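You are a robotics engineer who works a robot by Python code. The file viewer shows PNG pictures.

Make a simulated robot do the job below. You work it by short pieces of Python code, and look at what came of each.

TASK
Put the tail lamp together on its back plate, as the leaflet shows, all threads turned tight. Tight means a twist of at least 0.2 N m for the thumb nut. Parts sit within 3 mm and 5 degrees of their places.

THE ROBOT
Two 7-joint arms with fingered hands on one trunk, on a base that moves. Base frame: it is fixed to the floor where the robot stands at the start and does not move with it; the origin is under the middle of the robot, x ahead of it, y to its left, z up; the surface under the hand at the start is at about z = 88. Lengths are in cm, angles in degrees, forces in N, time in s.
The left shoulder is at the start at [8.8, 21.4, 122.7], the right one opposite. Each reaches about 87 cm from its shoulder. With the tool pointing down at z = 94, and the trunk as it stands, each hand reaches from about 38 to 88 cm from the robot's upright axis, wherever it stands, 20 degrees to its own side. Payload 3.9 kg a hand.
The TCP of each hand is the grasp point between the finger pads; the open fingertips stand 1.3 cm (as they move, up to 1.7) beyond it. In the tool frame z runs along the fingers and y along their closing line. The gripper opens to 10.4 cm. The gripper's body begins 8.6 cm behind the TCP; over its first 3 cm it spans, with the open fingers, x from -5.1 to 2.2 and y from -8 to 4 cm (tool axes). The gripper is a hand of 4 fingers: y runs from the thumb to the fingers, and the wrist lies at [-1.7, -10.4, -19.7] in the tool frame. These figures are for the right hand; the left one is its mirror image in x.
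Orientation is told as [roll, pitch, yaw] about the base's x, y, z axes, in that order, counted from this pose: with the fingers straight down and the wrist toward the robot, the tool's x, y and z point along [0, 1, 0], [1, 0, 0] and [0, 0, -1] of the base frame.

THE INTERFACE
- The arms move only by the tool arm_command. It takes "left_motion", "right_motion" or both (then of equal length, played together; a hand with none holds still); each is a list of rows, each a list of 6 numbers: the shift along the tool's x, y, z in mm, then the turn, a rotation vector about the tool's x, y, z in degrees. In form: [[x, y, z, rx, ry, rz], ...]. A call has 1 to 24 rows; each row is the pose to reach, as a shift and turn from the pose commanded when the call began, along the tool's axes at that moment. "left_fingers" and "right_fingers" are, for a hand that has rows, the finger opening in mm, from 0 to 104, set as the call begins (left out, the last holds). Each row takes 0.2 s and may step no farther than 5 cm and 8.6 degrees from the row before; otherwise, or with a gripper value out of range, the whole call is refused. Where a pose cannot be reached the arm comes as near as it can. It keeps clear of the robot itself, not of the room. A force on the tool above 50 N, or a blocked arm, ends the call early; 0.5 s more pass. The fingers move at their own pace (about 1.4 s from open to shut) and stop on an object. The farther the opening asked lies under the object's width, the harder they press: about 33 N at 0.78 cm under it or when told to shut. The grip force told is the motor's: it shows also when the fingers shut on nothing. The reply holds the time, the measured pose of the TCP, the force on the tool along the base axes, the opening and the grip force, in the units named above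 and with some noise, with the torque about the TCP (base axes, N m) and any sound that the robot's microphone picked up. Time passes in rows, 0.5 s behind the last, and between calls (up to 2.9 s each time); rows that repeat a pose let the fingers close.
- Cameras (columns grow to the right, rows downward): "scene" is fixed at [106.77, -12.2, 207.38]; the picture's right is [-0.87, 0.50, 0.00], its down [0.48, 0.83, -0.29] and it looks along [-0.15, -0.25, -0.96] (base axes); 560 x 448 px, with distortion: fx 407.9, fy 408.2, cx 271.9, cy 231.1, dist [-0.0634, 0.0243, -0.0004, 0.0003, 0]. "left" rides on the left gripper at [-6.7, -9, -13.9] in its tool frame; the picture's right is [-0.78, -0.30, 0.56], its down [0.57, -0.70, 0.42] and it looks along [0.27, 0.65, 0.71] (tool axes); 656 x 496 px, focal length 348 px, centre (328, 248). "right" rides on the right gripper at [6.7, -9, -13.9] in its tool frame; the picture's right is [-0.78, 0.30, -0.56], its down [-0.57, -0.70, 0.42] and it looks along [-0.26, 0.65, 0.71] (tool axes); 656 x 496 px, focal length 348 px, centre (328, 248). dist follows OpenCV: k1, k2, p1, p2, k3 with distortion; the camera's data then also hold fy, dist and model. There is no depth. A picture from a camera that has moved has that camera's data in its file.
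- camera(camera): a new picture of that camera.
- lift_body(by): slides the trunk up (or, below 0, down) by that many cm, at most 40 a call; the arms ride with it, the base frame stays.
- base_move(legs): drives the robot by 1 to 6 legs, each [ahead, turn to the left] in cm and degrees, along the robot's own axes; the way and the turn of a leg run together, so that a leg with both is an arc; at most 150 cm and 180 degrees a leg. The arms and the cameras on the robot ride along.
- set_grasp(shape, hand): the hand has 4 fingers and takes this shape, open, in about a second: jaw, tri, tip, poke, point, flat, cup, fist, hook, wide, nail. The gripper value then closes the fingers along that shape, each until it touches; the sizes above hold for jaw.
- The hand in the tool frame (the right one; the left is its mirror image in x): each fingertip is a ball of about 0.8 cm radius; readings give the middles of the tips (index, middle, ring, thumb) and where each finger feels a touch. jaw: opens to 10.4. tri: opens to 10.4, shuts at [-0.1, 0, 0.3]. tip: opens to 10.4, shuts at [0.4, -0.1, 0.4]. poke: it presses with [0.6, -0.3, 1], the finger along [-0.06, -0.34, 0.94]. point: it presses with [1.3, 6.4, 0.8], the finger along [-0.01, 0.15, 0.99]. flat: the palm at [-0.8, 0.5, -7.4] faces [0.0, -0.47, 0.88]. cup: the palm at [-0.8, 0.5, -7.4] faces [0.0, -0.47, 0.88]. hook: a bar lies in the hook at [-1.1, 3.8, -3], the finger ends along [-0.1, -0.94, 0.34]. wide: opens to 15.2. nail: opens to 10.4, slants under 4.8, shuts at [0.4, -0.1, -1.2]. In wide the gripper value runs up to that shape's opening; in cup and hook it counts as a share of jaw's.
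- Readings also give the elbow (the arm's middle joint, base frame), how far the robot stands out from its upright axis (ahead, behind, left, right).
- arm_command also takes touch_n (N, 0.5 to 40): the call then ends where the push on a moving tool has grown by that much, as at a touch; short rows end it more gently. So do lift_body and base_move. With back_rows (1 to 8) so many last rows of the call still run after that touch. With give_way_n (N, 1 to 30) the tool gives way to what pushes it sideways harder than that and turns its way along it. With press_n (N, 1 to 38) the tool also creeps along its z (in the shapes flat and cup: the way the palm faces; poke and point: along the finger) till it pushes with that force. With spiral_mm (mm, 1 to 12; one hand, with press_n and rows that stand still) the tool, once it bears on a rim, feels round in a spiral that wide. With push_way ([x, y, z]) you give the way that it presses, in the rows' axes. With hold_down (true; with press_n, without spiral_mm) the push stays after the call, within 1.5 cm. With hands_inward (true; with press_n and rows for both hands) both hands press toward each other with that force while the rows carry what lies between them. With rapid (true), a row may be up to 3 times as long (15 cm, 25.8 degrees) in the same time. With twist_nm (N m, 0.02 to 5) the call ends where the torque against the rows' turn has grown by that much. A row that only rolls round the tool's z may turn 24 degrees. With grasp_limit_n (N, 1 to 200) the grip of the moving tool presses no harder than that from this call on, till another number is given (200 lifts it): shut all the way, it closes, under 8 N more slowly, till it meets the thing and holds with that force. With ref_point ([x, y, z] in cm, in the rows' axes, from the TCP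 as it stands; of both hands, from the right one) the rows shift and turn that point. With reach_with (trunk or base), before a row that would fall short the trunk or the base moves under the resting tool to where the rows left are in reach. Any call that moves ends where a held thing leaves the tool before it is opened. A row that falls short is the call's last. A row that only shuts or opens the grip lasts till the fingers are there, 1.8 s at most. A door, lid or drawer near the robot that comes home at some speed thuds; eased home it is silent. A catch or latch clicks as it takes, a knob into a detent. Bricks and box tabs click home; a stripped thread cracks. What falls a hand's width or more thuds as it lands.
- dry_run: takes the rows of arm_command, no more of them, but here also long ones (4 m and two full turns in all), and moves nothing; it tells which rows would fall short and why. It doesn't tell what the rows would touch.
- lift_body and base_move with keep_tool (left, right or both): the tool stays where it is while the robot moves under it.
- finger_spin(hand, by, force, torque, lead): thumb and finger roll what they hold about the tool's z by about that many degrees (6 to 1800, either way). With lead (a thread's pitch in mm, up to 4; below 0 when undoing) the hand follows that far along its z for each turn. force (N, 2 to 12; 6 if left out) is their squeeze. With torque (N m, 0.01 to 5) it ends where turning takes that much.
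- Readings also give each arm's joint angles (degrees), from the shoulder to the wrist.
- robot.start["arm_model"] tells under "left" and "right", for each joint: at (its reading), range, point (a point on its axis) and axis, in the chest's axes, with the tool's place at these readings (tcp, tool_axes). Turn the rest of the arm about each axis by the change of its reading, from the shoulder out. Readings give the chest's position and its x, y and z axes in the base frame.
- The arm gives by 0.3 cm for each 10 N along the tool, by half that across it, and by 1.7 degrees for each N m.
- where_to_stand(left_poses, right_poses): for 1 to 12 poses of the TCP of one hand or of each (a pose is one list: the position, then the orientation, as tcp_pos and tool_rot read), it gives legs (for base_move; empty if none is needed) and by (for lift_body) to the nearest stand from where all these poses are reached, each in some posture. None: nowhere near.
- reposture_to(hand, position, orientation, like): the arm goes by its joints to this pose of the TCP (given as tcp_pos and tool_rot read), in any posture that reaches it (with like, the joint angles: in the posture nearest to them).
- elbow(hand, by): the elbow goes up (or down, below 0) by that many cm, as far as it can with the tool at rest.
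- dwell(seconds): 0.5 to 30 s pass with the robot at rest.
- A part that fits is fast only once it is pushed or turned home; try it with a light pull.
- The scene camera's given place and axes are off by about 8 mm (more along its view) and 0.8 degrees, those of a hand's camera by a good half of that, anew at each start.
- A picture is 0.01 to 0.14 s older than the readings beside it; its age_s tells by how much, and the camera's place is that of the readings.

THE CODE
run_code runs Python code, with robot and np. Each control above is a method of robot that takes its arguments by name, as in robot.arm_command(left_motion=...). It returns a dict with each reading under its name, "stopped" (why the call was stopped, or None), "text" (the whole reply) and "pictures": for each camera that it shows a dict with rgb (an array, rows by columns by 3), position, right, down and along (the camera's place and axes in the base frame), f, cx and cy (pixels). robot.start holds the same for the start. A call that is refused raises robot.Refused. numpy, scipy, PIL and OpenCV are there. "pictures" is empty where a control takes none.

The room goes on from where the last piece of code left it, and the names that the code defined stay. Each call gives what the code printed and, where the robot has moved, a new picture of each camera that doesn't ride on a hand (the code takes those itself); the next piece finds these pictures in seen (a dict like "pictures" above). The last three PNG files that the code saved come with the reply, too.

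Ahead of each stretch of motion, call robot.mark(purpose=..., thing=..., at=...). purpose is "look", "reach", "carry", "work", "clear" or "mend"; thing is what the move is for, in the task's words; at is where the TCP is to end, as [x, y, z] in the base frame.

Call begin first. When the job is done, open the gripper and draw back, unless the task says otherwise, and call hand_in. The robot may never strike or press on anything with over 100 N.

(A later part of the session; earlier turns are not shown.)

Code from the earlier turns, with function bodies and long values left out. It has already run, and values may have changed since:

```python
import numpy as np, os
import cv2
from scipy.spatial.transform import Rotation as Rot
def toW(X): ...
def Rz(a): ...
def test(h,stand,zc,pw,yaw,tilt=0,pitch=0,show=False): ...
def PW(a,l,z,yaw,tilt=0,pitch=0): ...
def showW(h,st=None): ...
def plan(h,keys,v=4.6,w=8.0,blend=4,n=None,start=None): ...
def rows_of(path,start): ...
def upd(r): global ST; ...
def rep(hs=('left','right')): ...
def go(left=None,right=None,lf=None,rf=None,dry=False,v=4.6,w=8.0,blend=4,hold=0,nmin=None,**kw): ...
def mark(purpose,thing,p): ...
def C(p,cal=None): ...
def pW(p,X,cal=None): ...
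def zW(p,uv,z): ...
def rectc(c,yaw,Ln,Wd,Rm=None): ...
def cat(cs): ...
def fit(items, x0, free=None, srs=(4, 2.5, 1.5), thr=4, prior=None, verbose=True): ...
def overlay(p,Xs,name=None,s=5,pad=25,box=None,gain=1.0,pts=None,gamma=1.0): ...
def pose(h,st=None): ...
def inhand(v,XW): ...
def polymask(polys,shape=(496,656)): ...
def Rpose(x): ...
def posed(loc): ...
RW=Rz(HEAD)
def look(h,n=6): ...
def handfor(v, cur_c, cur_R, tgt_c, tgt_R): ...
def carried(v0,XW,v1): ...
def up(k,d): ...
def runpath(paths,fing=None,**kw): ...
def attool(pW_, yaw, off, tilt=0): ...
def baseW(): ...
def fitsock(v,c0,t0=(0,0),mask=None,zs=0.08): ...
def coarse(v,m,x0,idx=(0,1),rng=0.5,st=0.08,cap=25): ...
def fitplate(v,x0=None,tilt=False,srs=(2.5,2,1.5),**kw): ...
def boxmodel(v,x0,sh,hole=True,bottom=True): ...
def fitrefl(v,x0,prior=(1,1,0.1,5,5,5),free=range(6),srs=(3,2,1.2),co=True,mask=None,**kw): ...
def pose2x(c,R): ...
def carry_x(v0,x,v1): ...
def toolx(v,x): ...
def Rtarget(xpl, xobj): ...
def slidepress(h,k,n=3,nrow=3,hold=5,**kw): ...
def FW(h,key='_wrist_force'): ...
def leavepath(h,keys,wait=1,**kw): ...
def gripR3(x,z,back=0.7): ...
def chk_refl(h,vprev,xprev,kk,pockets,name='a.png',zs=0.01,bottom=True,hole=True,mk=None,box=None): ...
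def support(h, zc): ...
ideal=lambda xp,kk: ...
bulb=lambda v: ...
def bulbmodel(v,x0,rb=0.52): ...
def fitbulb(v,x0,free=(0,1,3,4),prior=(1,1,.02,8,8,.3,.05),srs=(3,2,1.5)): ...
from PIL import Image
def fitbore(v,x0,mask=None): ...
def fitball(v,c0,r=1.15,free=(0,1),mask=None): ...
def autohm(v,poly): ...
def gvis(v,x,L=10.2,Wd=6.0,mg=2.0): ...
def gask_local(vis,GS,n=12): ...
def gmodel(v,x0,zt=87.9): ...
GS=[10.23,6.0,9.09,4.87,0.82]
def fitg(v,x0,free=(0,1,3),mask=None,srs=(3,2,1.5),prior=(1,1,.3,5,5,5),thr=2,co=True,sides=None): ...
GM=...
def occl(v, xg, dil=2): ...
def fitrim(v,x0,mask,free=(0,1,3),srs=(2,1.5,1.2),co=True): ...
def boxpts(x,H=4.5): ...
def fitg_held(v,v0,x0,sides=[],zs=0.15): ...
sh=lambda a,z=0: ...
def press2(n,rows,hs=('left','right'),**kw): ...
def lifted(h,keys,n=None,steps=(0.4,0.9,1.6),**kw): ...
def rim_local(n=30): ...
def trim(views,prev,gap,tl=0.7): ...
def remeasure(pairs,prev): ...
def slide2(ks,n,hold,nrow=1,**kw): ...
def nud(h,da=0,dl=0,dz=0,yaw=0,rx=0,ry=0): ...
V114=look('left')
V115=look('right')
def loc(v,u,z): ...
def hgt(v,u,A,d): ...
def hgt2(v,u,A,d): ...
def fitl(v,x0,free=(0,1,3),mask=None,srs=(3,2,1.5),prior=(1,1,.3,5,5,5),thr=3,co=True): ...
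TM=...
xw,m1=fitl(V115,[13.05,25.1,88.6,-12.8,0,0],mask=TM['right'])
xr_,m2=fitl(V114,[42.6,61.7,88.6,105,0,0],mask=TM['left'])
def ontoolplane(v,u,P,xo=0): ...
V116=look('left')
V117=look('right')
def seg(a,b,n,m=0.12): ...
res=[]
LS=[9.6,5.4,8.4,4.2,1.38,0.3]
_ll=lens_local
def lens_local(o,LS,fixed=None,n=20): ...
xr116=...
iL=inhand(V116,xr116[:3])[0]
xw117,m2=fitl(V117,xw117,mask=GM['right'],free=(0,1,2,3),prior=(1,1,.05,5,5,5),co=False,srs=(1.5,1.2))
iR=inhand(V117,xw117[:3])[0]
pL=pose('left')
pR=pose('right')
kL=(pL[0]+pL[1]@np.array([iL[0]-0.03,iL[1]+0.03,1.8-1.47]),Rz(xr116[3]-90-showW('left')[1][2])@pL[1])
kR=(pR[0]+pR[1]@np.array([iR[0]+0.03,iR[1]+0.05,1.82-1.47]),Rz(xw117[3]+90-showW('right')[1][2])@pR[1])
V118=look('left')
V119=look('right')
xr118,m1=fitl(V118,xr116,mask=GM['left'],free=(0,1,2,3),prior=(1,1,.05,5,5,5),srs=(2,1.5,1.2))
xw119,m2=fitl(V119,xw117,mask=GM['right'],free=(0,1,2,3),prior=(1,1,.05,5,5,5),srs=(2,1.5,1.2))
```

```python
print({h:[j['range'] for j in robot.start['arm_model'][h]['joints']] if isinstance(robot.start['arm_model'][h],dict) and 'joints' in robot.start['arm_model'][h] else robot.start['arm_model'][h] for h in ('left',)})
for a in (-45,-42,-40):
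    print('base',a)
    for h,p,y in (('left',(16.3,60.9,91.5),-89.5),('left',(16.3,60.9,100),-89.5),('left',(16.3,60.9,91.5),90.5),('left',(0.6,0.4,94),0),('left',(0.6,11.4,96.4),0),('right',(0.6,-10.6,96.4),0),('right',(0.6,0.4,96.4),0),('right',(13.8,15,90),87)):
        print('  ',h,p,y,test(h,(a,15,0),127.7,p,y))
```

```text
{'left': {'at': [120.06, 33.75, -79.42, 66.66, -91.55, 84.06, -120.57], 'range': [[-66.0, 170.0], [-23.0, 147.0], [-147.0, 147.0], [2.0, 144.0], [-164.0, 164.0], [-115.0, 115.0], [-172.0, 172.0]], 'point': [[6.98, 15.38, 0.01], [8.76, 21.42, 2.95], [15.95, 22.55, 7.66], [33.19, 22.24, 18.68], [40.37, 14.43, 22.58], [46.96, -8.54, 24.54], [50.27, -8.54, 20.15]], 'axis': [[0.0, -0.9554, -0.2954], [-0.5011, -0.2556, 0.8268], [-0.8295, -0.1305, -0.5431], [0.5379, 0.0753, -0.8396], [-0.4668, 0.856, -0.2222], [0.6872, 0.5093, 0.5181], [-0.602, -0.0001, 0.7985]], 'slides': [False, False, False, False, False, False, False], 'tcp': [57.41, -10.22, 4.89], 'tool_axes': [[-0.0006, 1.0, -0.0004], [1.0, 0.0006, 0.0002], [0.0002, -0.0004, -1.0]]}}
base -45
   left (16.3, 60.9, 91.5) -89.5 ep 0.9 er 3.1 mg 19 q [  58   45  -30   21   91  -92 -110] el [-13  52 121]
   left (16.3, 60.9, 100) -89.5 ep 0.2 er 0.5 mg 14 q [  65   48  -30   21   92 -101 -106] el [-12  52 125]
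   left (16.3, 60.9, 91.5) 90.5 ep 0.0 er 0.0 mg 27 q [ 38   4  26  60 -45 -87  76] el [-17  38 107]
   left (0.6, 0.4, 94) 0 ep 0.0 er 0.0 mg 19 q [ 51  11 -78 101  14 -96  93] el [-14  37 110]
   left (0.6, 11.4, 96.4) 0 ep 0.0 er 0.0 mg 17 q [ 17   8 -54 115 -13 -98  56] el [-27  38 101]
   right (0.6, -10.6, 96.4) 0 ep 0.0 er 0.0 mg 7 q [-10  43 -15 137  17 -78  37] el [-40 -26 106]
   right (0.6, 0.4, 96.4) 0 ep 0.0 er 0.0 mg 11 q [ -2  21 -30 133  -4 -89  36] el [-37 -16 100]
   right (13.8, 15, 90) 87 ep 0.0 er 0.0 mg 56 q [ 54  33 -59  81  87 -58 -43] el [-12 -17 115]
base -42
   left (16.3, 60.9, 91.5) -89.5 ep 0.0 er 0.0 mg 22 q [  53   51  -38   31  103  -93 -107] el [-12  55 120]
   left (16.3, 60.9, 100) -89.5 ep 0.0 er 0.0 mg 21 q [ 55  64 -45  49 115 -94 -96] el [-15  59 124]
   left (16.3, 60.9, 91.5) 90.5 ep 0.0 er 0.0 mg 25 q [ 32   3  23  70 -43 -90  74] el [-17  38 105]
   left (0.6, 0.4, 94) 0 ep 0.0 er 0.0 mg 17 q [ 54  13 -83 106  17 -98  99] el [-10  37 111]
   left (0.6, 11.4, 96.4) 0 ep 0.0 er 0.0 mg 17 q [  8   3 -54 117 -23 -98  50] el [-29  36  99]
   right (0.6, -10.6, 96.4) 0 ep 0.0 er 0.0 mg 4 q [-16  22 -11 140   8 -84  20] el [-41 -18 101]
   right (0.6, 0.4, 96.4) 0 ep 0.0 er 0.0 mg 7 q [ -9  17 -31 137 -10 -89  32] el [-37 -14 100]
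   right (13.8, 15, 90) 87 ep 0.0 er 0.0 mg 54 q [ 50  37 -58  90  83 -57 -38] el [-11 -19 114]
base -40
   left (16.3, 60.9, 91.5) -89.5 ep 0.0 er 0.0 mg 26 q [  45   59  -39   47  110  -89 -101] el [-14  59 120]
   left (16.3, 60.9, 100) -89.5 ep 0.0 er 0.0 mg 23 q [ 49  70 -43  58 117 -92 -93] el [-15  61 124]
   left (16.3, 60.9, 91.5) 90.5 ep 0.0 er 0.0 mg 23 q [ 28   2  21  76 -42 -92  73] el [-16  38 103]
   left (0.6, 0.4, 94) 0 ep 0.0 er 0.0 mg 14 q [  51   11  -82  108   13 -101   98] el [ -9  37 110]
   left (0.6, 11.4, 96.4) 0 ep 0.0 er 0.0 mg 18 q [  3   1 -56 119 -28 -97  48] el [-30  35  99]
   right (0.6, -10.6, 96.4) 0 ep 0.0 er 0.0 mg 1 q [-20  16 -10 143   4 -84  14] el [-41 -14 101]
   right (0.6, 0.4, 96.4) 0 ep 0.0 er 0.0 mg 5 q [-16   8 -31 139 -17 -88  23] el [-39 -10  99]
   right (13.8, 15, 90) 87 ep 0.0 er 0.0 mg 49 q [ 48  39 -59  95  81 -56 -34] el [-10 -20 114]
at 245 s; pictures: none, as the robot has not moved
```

```python
pL=pose('left'); pR=pose('right')
pll=lifted('left',[up(pL,5),(pL[0]+RW@np.array([-1.5,0,9.5]),pL[1])],steps=(0.6,1.6),blend=1.5,n=4)
prr=lifted('right',[up(pR,11)],steps=(0.6,1.6),n=len(pll)-2)
mark('carry','lenses',PW(0.6,11.4,98,0))
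r=runpath({'left':pll,'right':prr})
rep()
if not r['stopped']:
    b=baseW(); upd(robot.base_move(legs=[[-45-b[0],-b[2]]])); print(baseW())
    rep()
V120=look('left'); V121=look('right')
def fitl_held(v,v0,x0,zs=0.1):
    c=np.ravel(carried(v0,x0[:3],v)); D=RW.T@v['tcp'][1]@v0['tcp'][1].T@RW; Rm=D@Rpose(x0)
    yaw=np.degrees(np.arctan2(Rm[1,0],Rm[0,0])); rv=np.degrees(Rot.from_matrix(Rm@Rz(-yaw)).as_rotvec())
    return fitl(v,[*c,yaw,rv[0],rv[1]],mask=LM[v['hand']],free=range(6),co=False,srs=(2.5,1.5,1.2),prior=(.03,.03,zs,1.5,1.5,1.5))
LM={'left':GM['left']|polymask([[(280,338),(318,358),(345,358),(368,380),(368,440),(280,440)]])}; LM['right']=GM['right']|polymask([[(345,332),(312,356),(284,356),(268,380),(268,440),(345,440)]])
xr120,m1=fitl_held(V120,V118,xr118); print(inhand(V120,xr120[:3]))
xw121,m2=fitl_held(V121,V119,xw119); print(inhand(V121,xw121[:3]))
Image.fromarray(np.hstack([overlay(V120,[m1(xr120)[0]],None,s=4,box=(270,220,450,400),gain=1.4),overlay(V121,[m2(xw121)[0]],None,s=4,box=(180,220,360,400),gain=1.1)])).save('o.png')
Image.fromarray(V120['rgb']).resize((1312,992)).save('v.png')
```

```text
t 246.8 stopped None
left W [41.56 61.45 99.39] rpy [ 0.13 -0.1  15.97] F [-0.5, -0.1, -0.5] T [0.01, 0.04, 0.0] gap 3.94 grip 6.0
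   q [55.5, 72.4, -67.7, 77.1, 62.7, -44.6, 46.3] elbow [ -3.45  61.24 125.65] tips [[-0.84, 2.69, 0.42], [1.12, 2.7, 0.39], [2.96, -0.5, -6.46], [-0.05, -2.98, 0.34]]
right W [ 13.22  24.96 101.04] rpy [-0.07  0.04 76.81] F [-0.9, -0.1, -0.3] T [0.01, 0.0, -0.02] gap 3.92 grip 6.1
   q [38.5, 26.9, -52.3, 123.1, 49.5, -76.9, 4.4] elbow [ -0.86 -15.99 108.44] tips [[0.89, 2.62, 0.3], [-1.15, 2.64, 0.41], [-2.95, -0.47, -6.48], [-0.01, -2.99, 0.32]]
left_touch: [[-0.89, 2.2, 0.4], [1.01, 2.23, 0.61], -, [-0.02, -2.26, 0.38]]
right_touch: [[0.89, 2.05, 0.31], [-1.01, 2.08, 0.38], -, [0.0, -2.39, 0.45]]
left joints allow a turn about the tool's z of: [50.0, -80.0]
right joints allow a turn about the tool's z of: [80.0, -190.0]
[-44.94  15.06  -0.03]
t 248.8 stopped None
left W [25.11 61.53 99.34] rpy [ 0.02  0.07 16.05] F [0.0, 0.6, -0.2] T [-0.03, 0.03, 0.0] gap 3.94 grip 5.9
   q [55.5, 72.3, -67.7, 77.1, 62.7, -44.6, 46.3] elbow [-19.86  61.09 125.85] tips [[-0.84, 2.69, 0.42], [1.12, 2.7, 0.39], [2.96, -0.5, -6.46], [-0.05, -2.98, 0.34]]
right W [ -3.21  24.96 101.05] rpy [-0.04 -0.05 76.8 ] F [0.0, 1.0, -0.8] T [0.03, 0.0, -0.01] gap 3.92 grip 6.1
   q [38.5, 26.9, -52.4, 123.1, 49.4, -76.9, 4.4] elbow [-17.05 -15.59 108.51] tips [[0.89, 2.62, 0.3], [-1.15, 2.64, 0.41], [-2.95, -0.47, -6.48], [-0.01, -2.99, 0.32]]
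left_touch: [[-0.91, 2.17, 0.38], [1.02, 2.16, 0.58], -, [0.01, -2.28, 0.33]]
right_touch: [[0.91, 1.99, 0.44], [-1.1, 2.04, 0.33], -, [0.0, -2.41, 0.33]]
fit [25.047, 61.59, 97.858, 106.168, -1.651, -0.68] n [90] med px 0.14
[[ 0.07 -0.04  1.48]]
fit [-3.207, 24.786, 99.672, -13.492, 0.754, -0.17] n [90] med px 0.10
[[-0.04 -0.17  1.38]]
at 249 s; pictures: scene, o.png, v.png
```

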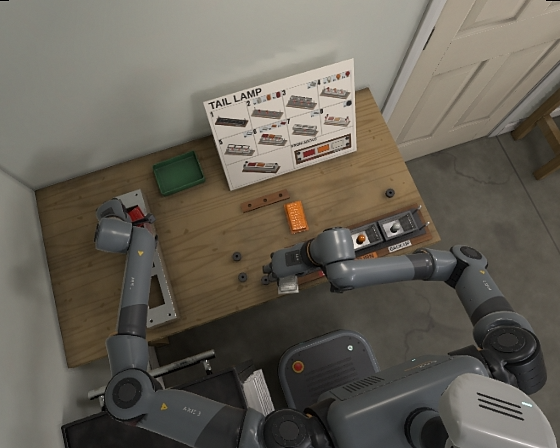

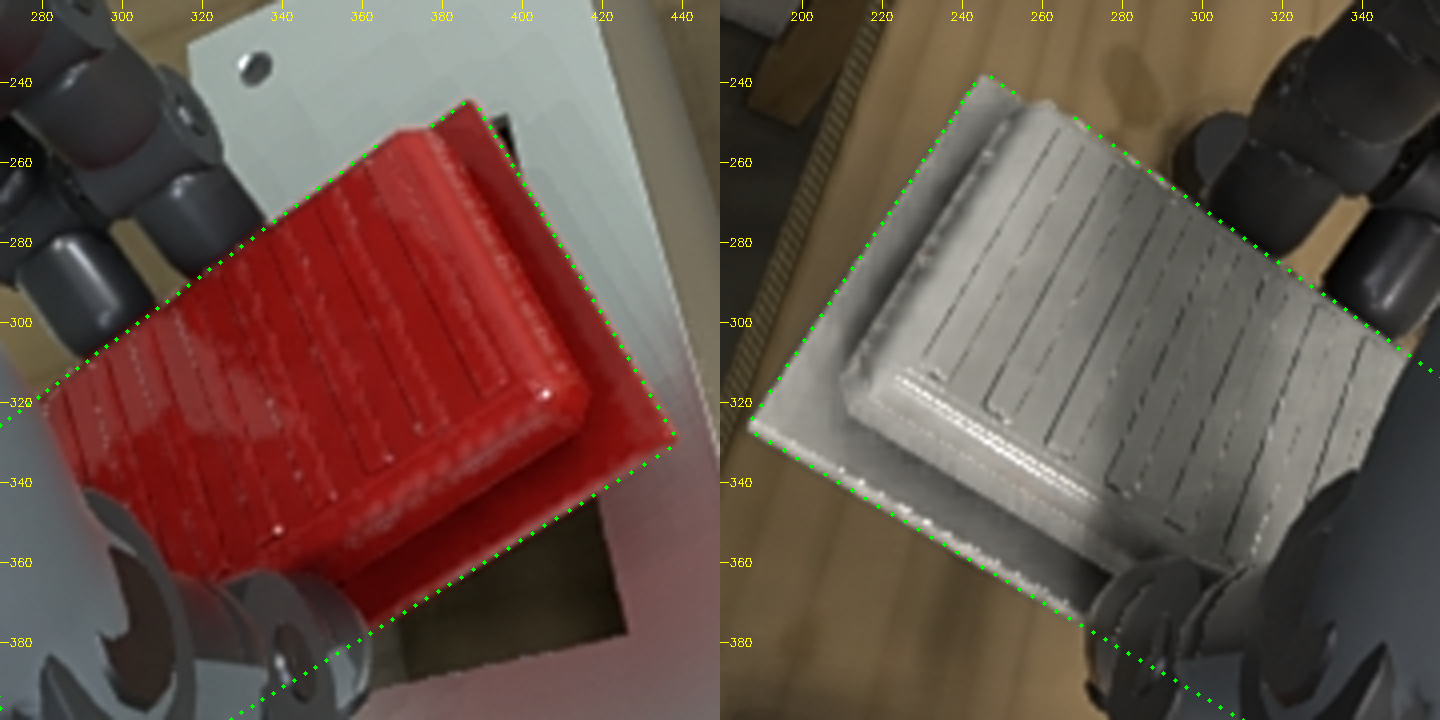

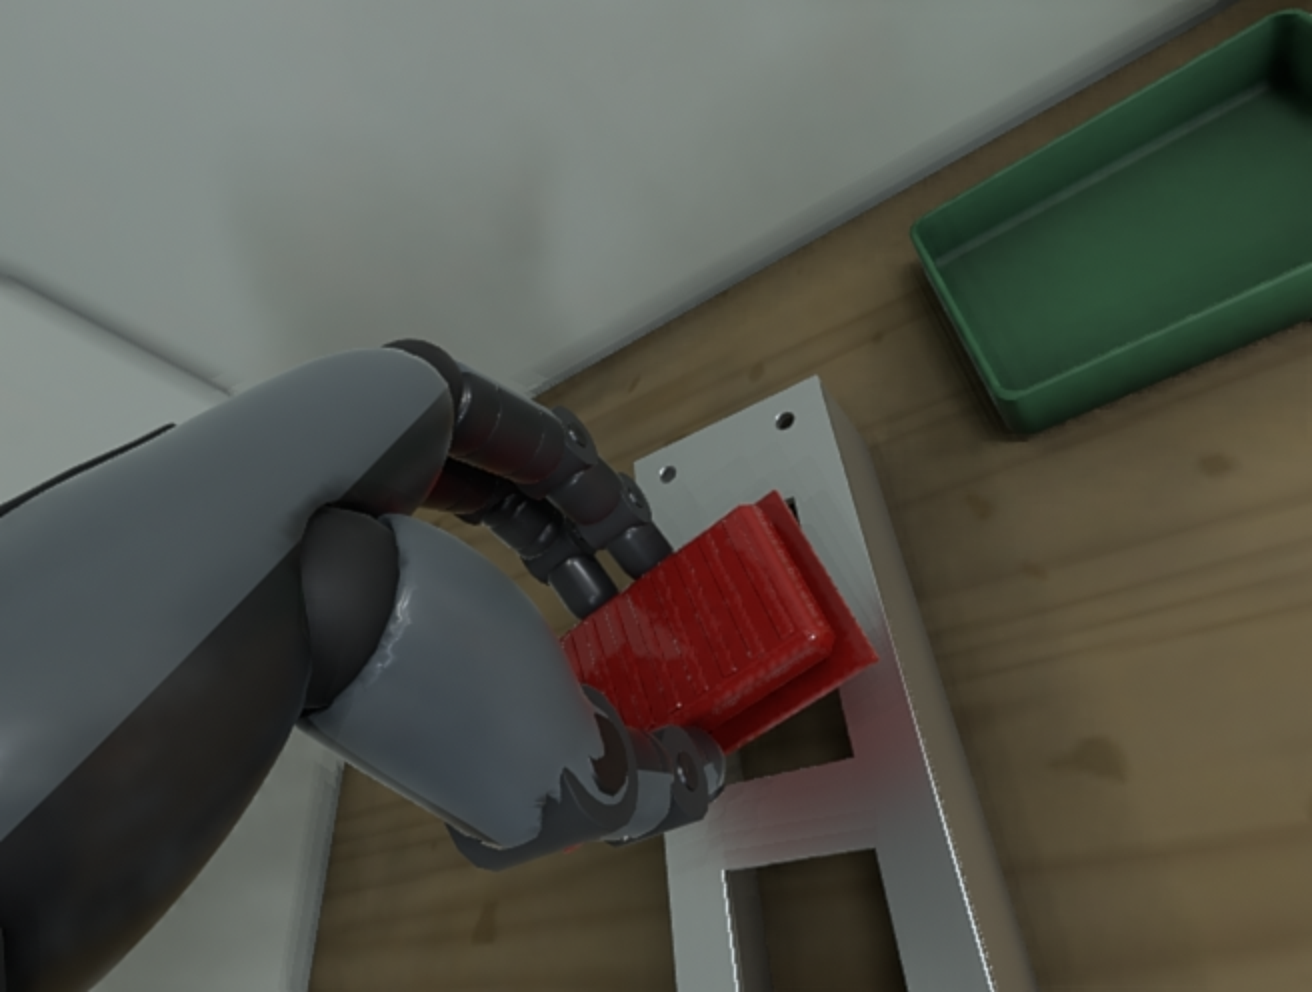

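```python
kL=handfor(V120,xr120[:3],Rpose([*xr120[:4],xr120[4]*.7,xr120[5]*.7]),np.array([0.65,11.45,97.2]),Rz(90))
kR=handfor(V121,xw121[:3],Rpose([*xw121[:4],xw121[4]*.7,xw121[5]*.7]),np.array([0.55,-10.65,97.2]),Rz(-90))
print(toW(kL[0]),toW(kR[0]))
prr=plan('right',[PW(-2.5,19,101.8,66),PW(0.3,-7,101.3,6),up(kR,1.0),kR],blend=3)
pll=plan('left',[PW(22,55,101.5,14),PW(2,14.5,101.8,1),up(kL,1.0),kL],blend=3,n=len(prr)+2)
n=len(pll)+1; pll+=[pll[-1]]; prr+=[prr[-1]]*(n-len(prr))
for i in range(0,n,2): print(i,toW(pll[i][0]),toW(prr[i][0]))
t=robot.dry_run(left_motion=rows_of(pll,pose('left')),right_motion=rows_of(prr,pose('right')))['text']; print(t)
if t.startswith('every'):
    mark('carry','lenses',kR)
    r=runpath({'left':pll,'right':prr}); rep()
    V122=look('left'); V123=look('right')
    Image.fromarray(V122['rgb']).resize((1312,992)).save('o.png'); Image.fromarray(V123['rgb']).resize((1312,992)).save('v.png')
```

```text
[ 0.69 11.34 98.68] [  0.74 -10.61  98.58]
0 [24.18 59.57 99.98] [ -2.97  22.93 101.3 ]
2 [ 20.32  51.6  101.53] [ -2.15  15.71 101.74]
4 [ 16.31  43.49 101.59] [ -1.46   9.33 101.61]
6 [ 12.31  35.38 101.65] [ -0.77   2.95 101.49]
8 [  8.31  27.27 101.71] [ -0.08  -3.43 101.37]
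10 [  4.3   19.16 101.77] [ 0.64 -9.8  99.9 ]
12 [  1.01  12.11 100.15] [  0.74 -10.61  98.58]
14 [ 0.69 11.34 98.68] [  0.74 -10.61  98.58]
every row is in reach
left fingertips at the last pose, as now bent (base frame): [[79.7, -31.1, 98.3], [81.6, -31.5, 98.4], [83.9, -28.7, 105.2], [81.6, -25.7, 98.4]]
right fingertips at the last pose, as now bent (base frame): [[59.9, -27.3, 98.2], [57.9, -26.9, 98.2], [56.6, -23.6, 105.0], [60.0, -21.6, 98.4]]
t 252.1 stopped None
left W [ 0.9  11.35 98.67] rpy [1.18 0.3  0.08] F [0.5, -1.0, -0.3] T [-0.04, -0.01, 0.0] gap 3.89 grip 6.3
   q [60.8, 36.4, -81.2, 124.6, 27.0, -94.7, 99.2] elbow [-11.15  47.48 117.61] tips [[-0.84, 2.69, 0.42], [1.12, 2.7, 0.39], [3.02, -0.4, -6.44], [0.11, -2.89, 0.28]]
right W [  0.92 -10.78  98.73] rpy [-0.09  0.51  0.5 ] F [0.3, 0.1, 0.3] T [0.03, 0.0, -0.02] gap 3.87 grip 6.0
   q [-7.7, 50.7, -14.0, 139.0, 23.6, -78.2, 41.7] elbow [-38.56 -29.04 108.84] tips [[0.89, 2.62, 0.3], [-1.15, 2.64, 0.41], [-3.0, -0.43, -6.41], [-0.12, -3.0, 0.31]]
left_touch: [[-0.93, 2.08, 0.32], [1.15, 2.08, 0.43], -, [0.18, -2.22, 0.37]]
right_touch: [[0.9, 2.08, 0.41], [-1.05, 2.1, 0.38], -, [-0.07, -2.27, 0.47]]
left joints allow a turn about the tool's z of: [260.0, -70.0]
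right joints allow a turn about the tool's z of: [40.0, -240.0]
at 252 s; pictures: scene, o.png, v.png
```

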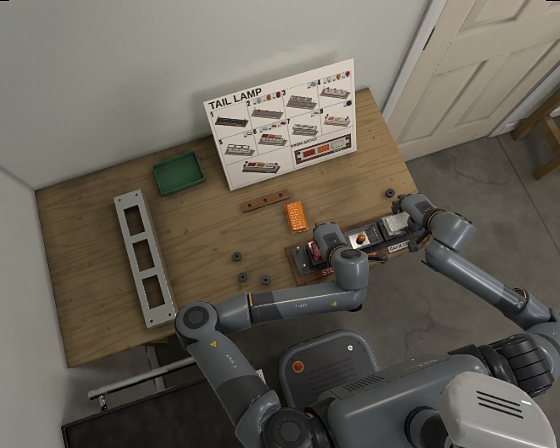

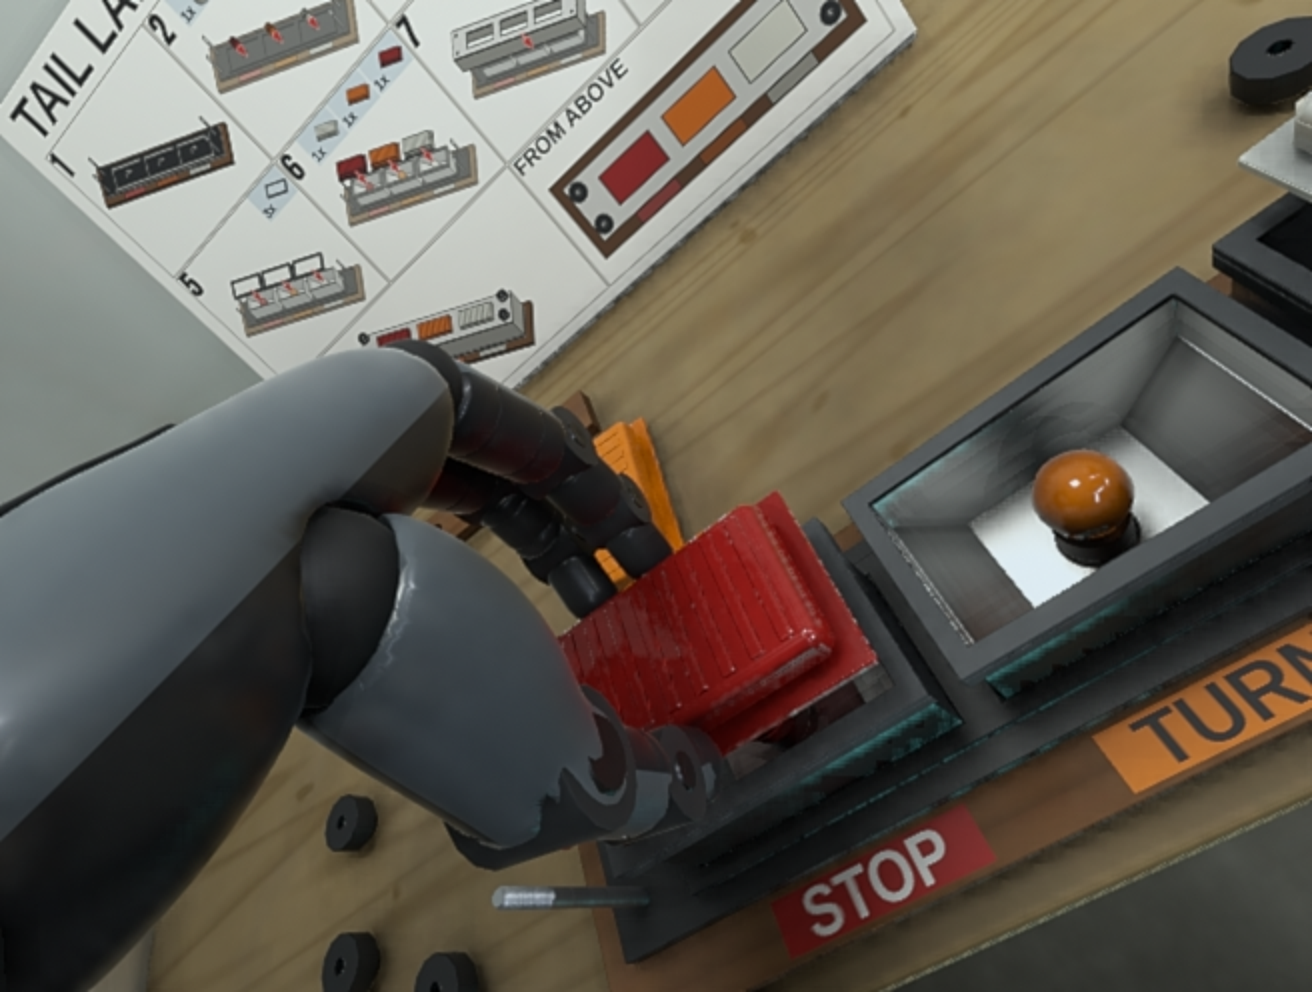

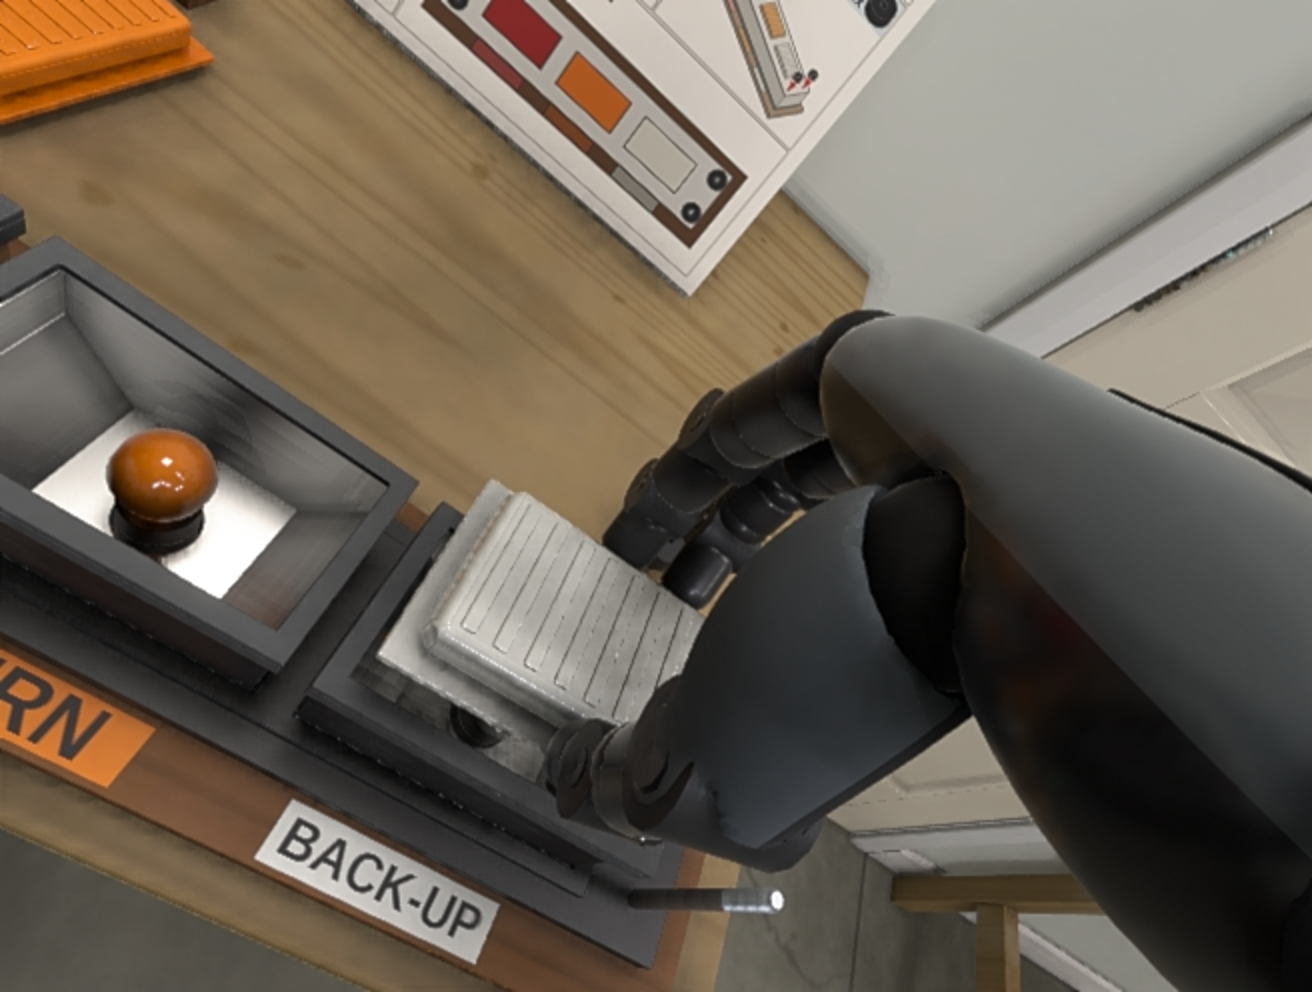

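```python
def occl_lens(v,xl,dil=2):
    L,Wd,L2,W2,H,r=LS; Rm=Rpose(xl); mk=np.zeros((496,656),np.uint8)
    for P in (np.vstack([rectc([0,0,0],0,L,Wd),rectc([0,0,-0.17],0,L,Wd)]),np.vstack([rectc([0,0,0],0,L2,W2),rectc([0,0,H],0,L2-.2,W2-.2)]),np.vstack([rectc([0,0,0],0,8.9,4.7),rectc([0,0,-0.7],0,8.9,4.7)])):
        cv2.fillConvexPoly(mk,cv2.convexHull(np.round(pW(v,P@Rm.T+xl[:3])).astype(np.int32)),1)
    return cv2.dilate(mk,np.ones((2*dil+1,2*dil+1),np.uint8))>0
def gtop():
    cs=[]
    for L,Wd in ((GS[0],GS[1]),(GS[2],GS[3])):
        k=rectc([0,0,0],0,L,Wd); cs+=[seg(k[i],k[(i+1)%4],int(np.linalg.norm(k[i]-k[(i+1)%4])/0.17)) for i in range(4)]
    return cat(cs)
def fitgt(v,x0,mask,free=(0,1,3),prior=(1,1,.2,3,2,2),co=True,srs=(2,1.5,1.2)):
    keep=v.get('mask'); v['mask']=mask; m=posed(gtop())
    if co: x0=coarse(v,m,x0,rng=0.32,st=0.04)
    x=fit([(v,m)],x0,free=free,srs=srs,prior=prior,thr=2); v['mask']=keep; return x,m
LO={}
for v,v0,x0,kk in ((V122,V120,xr120,1),(V123,V121,xw121,-1)):
    h=v['hand']; xl,m=fitl_held(v,v0,x0); print('in hand',inhand(v,xl[:3]))
    xt,mt=fitg(v,[0.6,0.4,94.8,90,0,0],free=(0,1,2,3),prior=(.5,.5,.3,2,2,2),sides=[])
    mk=LM[h]|occl_lens(v,xl)
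    xg,mg=fitgt(v,[xt[0],xt[1]+11*kk,xt[2],90,0,0],mk)
    print('free z'); _=fitgt(v,xg,mk,free=(0,1,2,3),co=False)
    LO[h]=(xl,xt,xg); print('==',h,'offset',xg[:3]-xl[:3],'yaw',(xg[3]-xl[3]+90)%180-90)
    overlay(v,[m(xl)[0],mg(xg)[0]],h+'.png',s=6,pad=8,gain=1.9,gamma=0.8,box=(300,230,490,420) if kk==1 else (135,230,325,420))
```

```text
fit [0.873, 11.46, 97.181, 90.266, 0.905, -0.72] n [91] med px 0.22
in hand [[ 0.08 -0.02  1.49]]
fit [0.717, 0.517, 94.679, 90.291, 0.0, 0.0] n [85] med px 0.13
fit [0.43, 11.568, 94.679, 89.708, 0.0, 0.0] n [102] med px 0.37
free z
fit [0.37, 11.54, 94.878, 89.715, 0.0, 0.0] n [97] med px 0.37
== left offset [-0.44  0.11 -2.5 ] yaw -0.5582075937530249
fit [0.745, -10.854, 97.344, -89.205, -0.142, -0.182] n [87] med px 0.16
in hand [[-0.07 -0.16  1.39]]
fit [0.551, 0.42, 94.866, 90.262, 0.0, 0.0] n [68] med px 0.20
fit [0.503, -10.607, 94.866, 90.01, 0.0, 0.0] n [134] med px 0.13
free z
fit [0.496, -10.605, 94.893, 90.034, 0.0, 0.0] n [135] med px 0.15
== right offset [-0.24  0.25 -2.48] yaw -0.7851477659153829
at 252 s; pictures: left.png, right.png
```

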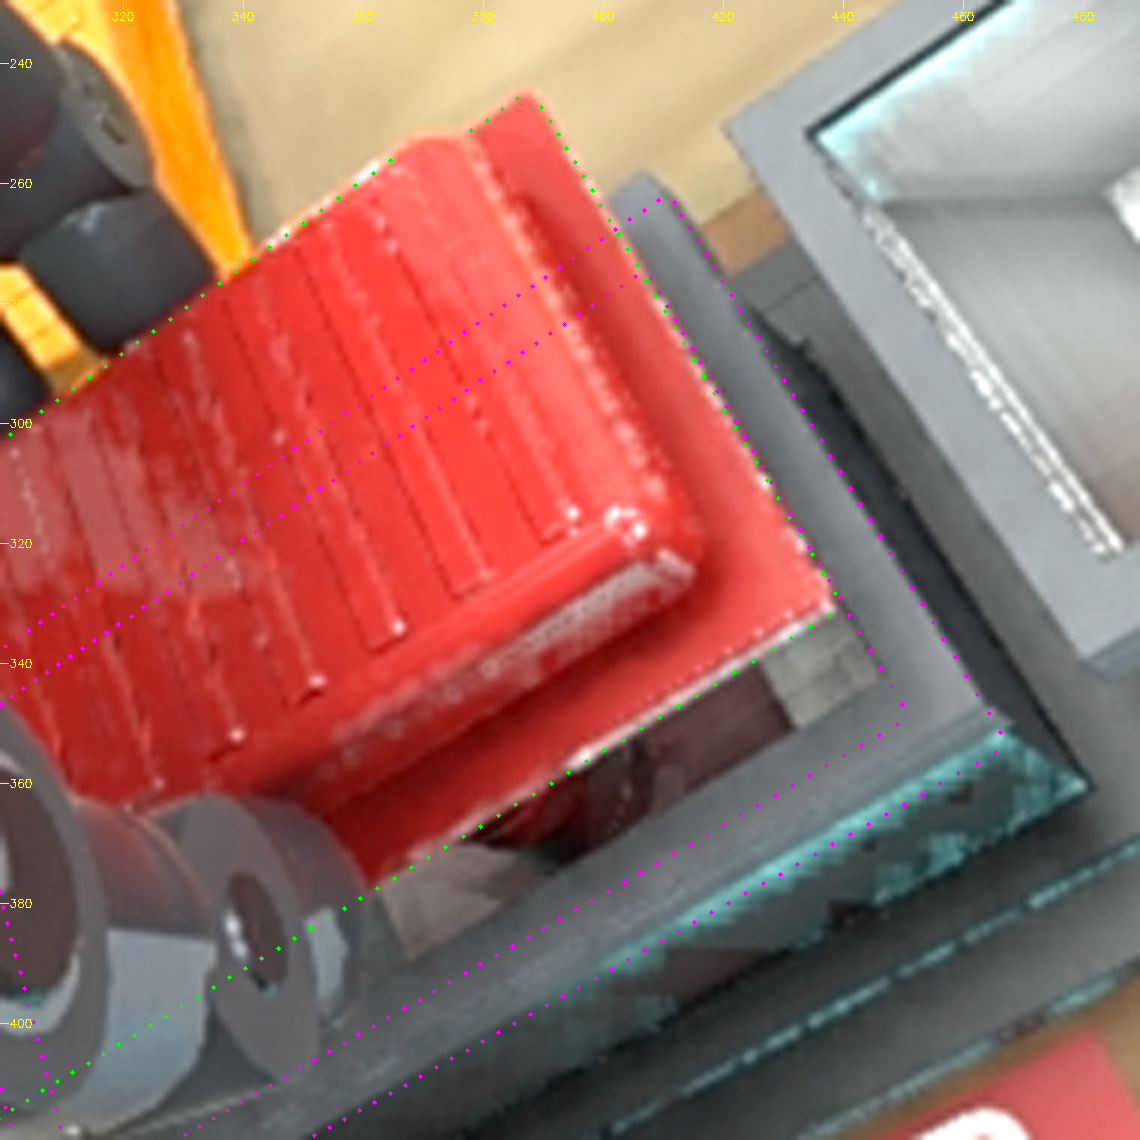

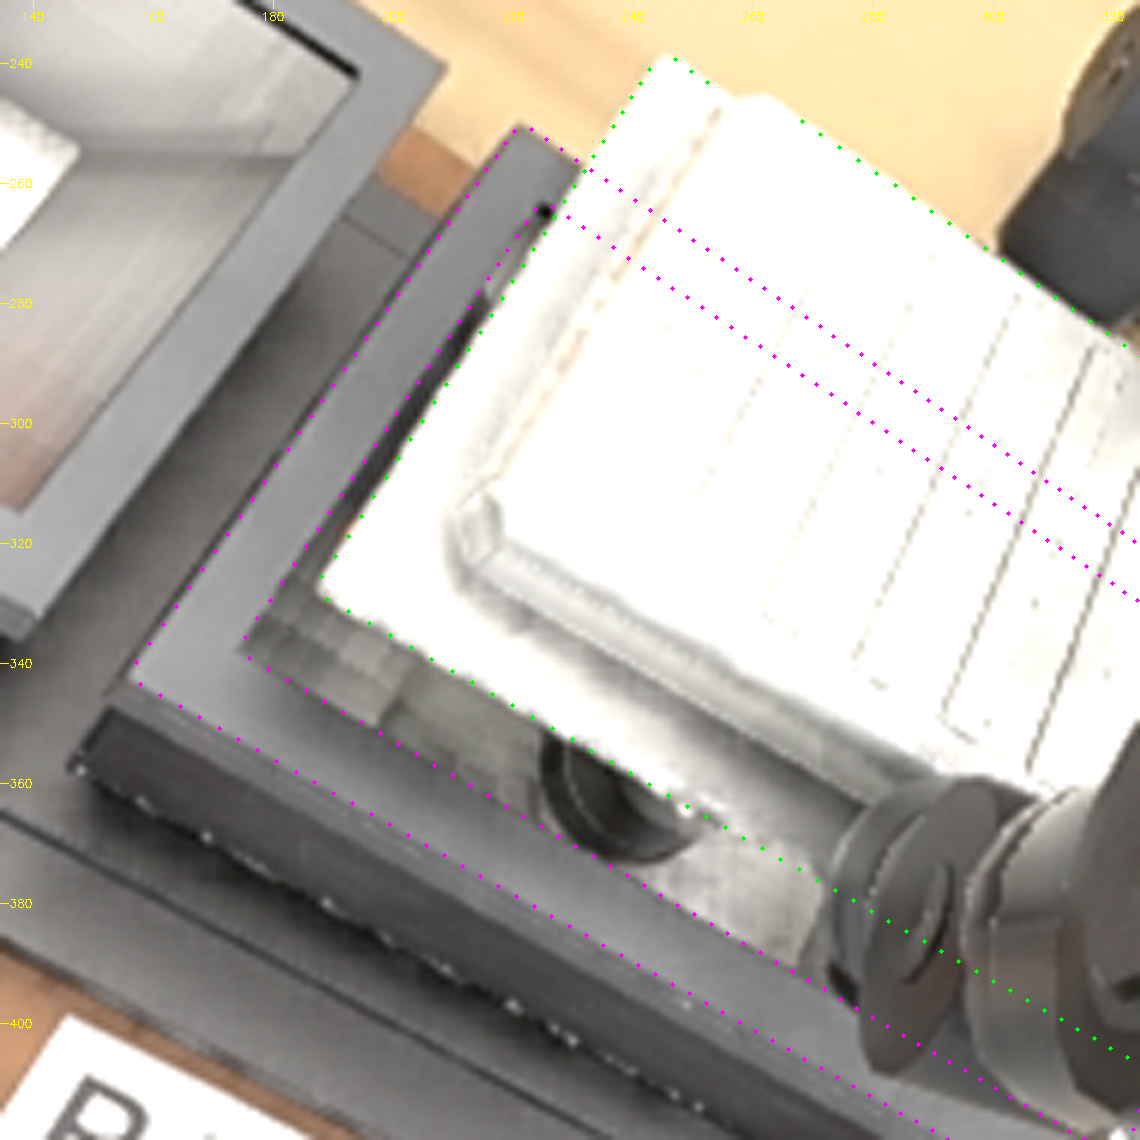

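```python
v=V122; xl,xt,_=LO['left']; mk=LM['left']|occl_lens(v,xl)
print(zW(v,(407,257.5),xt[2]),zW(v,(447.3,342.5),xt[2]))
xg,mg=fitgt(v,[0.78,11.55,xt[2],90,0,0],mk,co=False,srs=(1.5,1.2))
LO['left']=(xl,xt,xg); print('== offset',xg[:3]-xl[:3],'yaw',(xg[3]-xl[3]+90)%180-90)
overlay(v,[mg(xg)[0]],'l0.png',s=6,pad=8,gain=1.9,gamma=0.8,box=(300,230,490,420))
def ltrim(v,prev,dz,tl=0.7):
    xl,xt,xg=prev[v['hand']]; yaw=xl[3]+(xg[3]-xl[3]+90)%180-90
    return handfor(v,xl[:3],Rpose([*xl[:4],xl[4]*tl,xl[5]*tl]),np.array([xg[0],xg[1],xg[2]+dz]),Rz(yaw))
def lmeas(v,v0,prev):
    h=v['hand']; xl0,xt0,xg0=prev[h]
    xl,m=fitl_held(v,v0,xl0); print('in hand',inhand(v,xl[:3]))
    xt,mt=fitg(v,xt0,free=(0,1,2,3),prior=(.5,.5,.3,2,2,2),sides=[])
    xg1=xg0+(xt-xt0); mk=LM[h]|occl_lens(v,xl,1)
    xg,mg=fitgt(v,xg1,mk,co=False,srs=(1.5,1.2),prior=(.1,.1,.2,.3,1,1))
    print('==',h,'offset by neighbour',xg1[:3]-xl[:3],'direct',xg[:3]-xl[:3],'yaw %.2f %.2f'%((xg1[3]-xl[3]+90)%180-90,(xg[3]-xl[3]+90)%180-90),'tilt',xl[4:])
    overlay(v,[m(xl)[0],mg(xg)[0]],h+'.png',s=6,pad=8,gain=1.6,gamma=0.8,box=(290,220,470,400) if h=='left' else (160,215,350,400))
    return (xl,xt,(xg+xg1)/2)
if abs(xg[0]-0.78)<0.12:
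    kL=ltrim(V122,LO,1.1); kR=ltrim(V123,LO,1.1)
    go(left=[up(kL,0.6),kL],right=[up(kR,0.6),kR],v=1.0,blend=0.3,nmin=3)
    rep()
    V124=look('left'); V125=look('right')
    LO2={'left':lmeas(V124,V122,LO),'right':lmeas(V125,V123,LO)}
```

```text
[ 3.8   6.5  94.68] [-1.66  7.03 94.68]
fit [0.776, 11.577, 94.679, 90.104, 0.0, 0.0] n [98] med px 0.21
== offset [-0.1   0.12 -2.5 ] yaw -0.16273620761805319
t 253.2 stopped None
left W [ 0.54 11.48 97.36] rpy [ 0.71  0.49 -0.51] F [0.7, 0.1, -0.7] T [0.0, -0.04, 0.01] gap 3.89 grip 5.7
   q [60.0, 37.2, -82.9, 124.4, 25.4, -92.3, 99.7] elbow [-11.37  47.96 117.74] tips [[-0.84, 2.69, 0.42], [1.12, 2.7, 0.39], [3.02, -0.4, -6.44], [0.11, -2.89, 0.28]]
right W [  0.6  -10.58  97.24] rpy [-0.01  0.48 -0.59] F [0.5, -0.4, -0.7] T [-0.02, 0.01, -0.02] gap 3.87 grip 5.9
   q [-8.9, 49.8, -16.2, 138.4, 20.2, -77.0, 43.1] elbow [-38.96 -28.81 108.34] tips [[0.89, 2.62, 0.3], [-1.15, 2.64, 0.41], [-3.0, -0.43, -6.41], [-0.12, -3.0, 0.31]]
left_touch: [[-0.87, 2.07, 0.46], [1.08, 2.06, 0.41], -, [0.0, -2.33, 0.3]]
right_touch: [[0.92, 2.07, 0.4], [-1.12, 2.05, 0.42], -, [-0.03, -2.31, 0.37]]
left joints allow a turn about the tool's z of: [260.0, -70.0]
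right joints allow a turn about the tool's z of: [40.0, -240.0]
fit [0.515, 11.559, 95.87, 89.118, -0.601, -0.172] n [92] med px 0.19
in hand [[ 0.06 -0.02  1.5 ]]
fit [0.546, 0.422, 94.615, 90.263, 0.0, 0.0] n [85] med px 0.12
fit [0.615, 11.495, 94.615, 90.302, 0.0, 0.0] n [67] med px 0.08
== left offset by neighbour [ 0.09 -0.08 -1.26] direct [ 0.1  -0.06 -1.26] yaw 0.96 1.18 tilt [-0.6  -0.17]
fit [0.422, -10.653, 95.864, -90.137, 0.109, -0.294] n [88] med px 0.11
in hand [[-0.07 -0.17  1.38]]
fit [0.635, 0.276, 94.743, 90.187, 0.0, 0.0] n [72] med px 0.19
fit [0.603, -10.735, 94.743, 90.158, 0.0, 0.0] n [65] med px 0.27
== right offset by neighbour [ 0.16 -0.1  -1.12] direct [ 0.18 -0.08 -1.12] yaw 0.07 0.30 tilt [ 0.11 -0.29]
at 253 s; pictures: scene, l0.png, left.png, right.png
```

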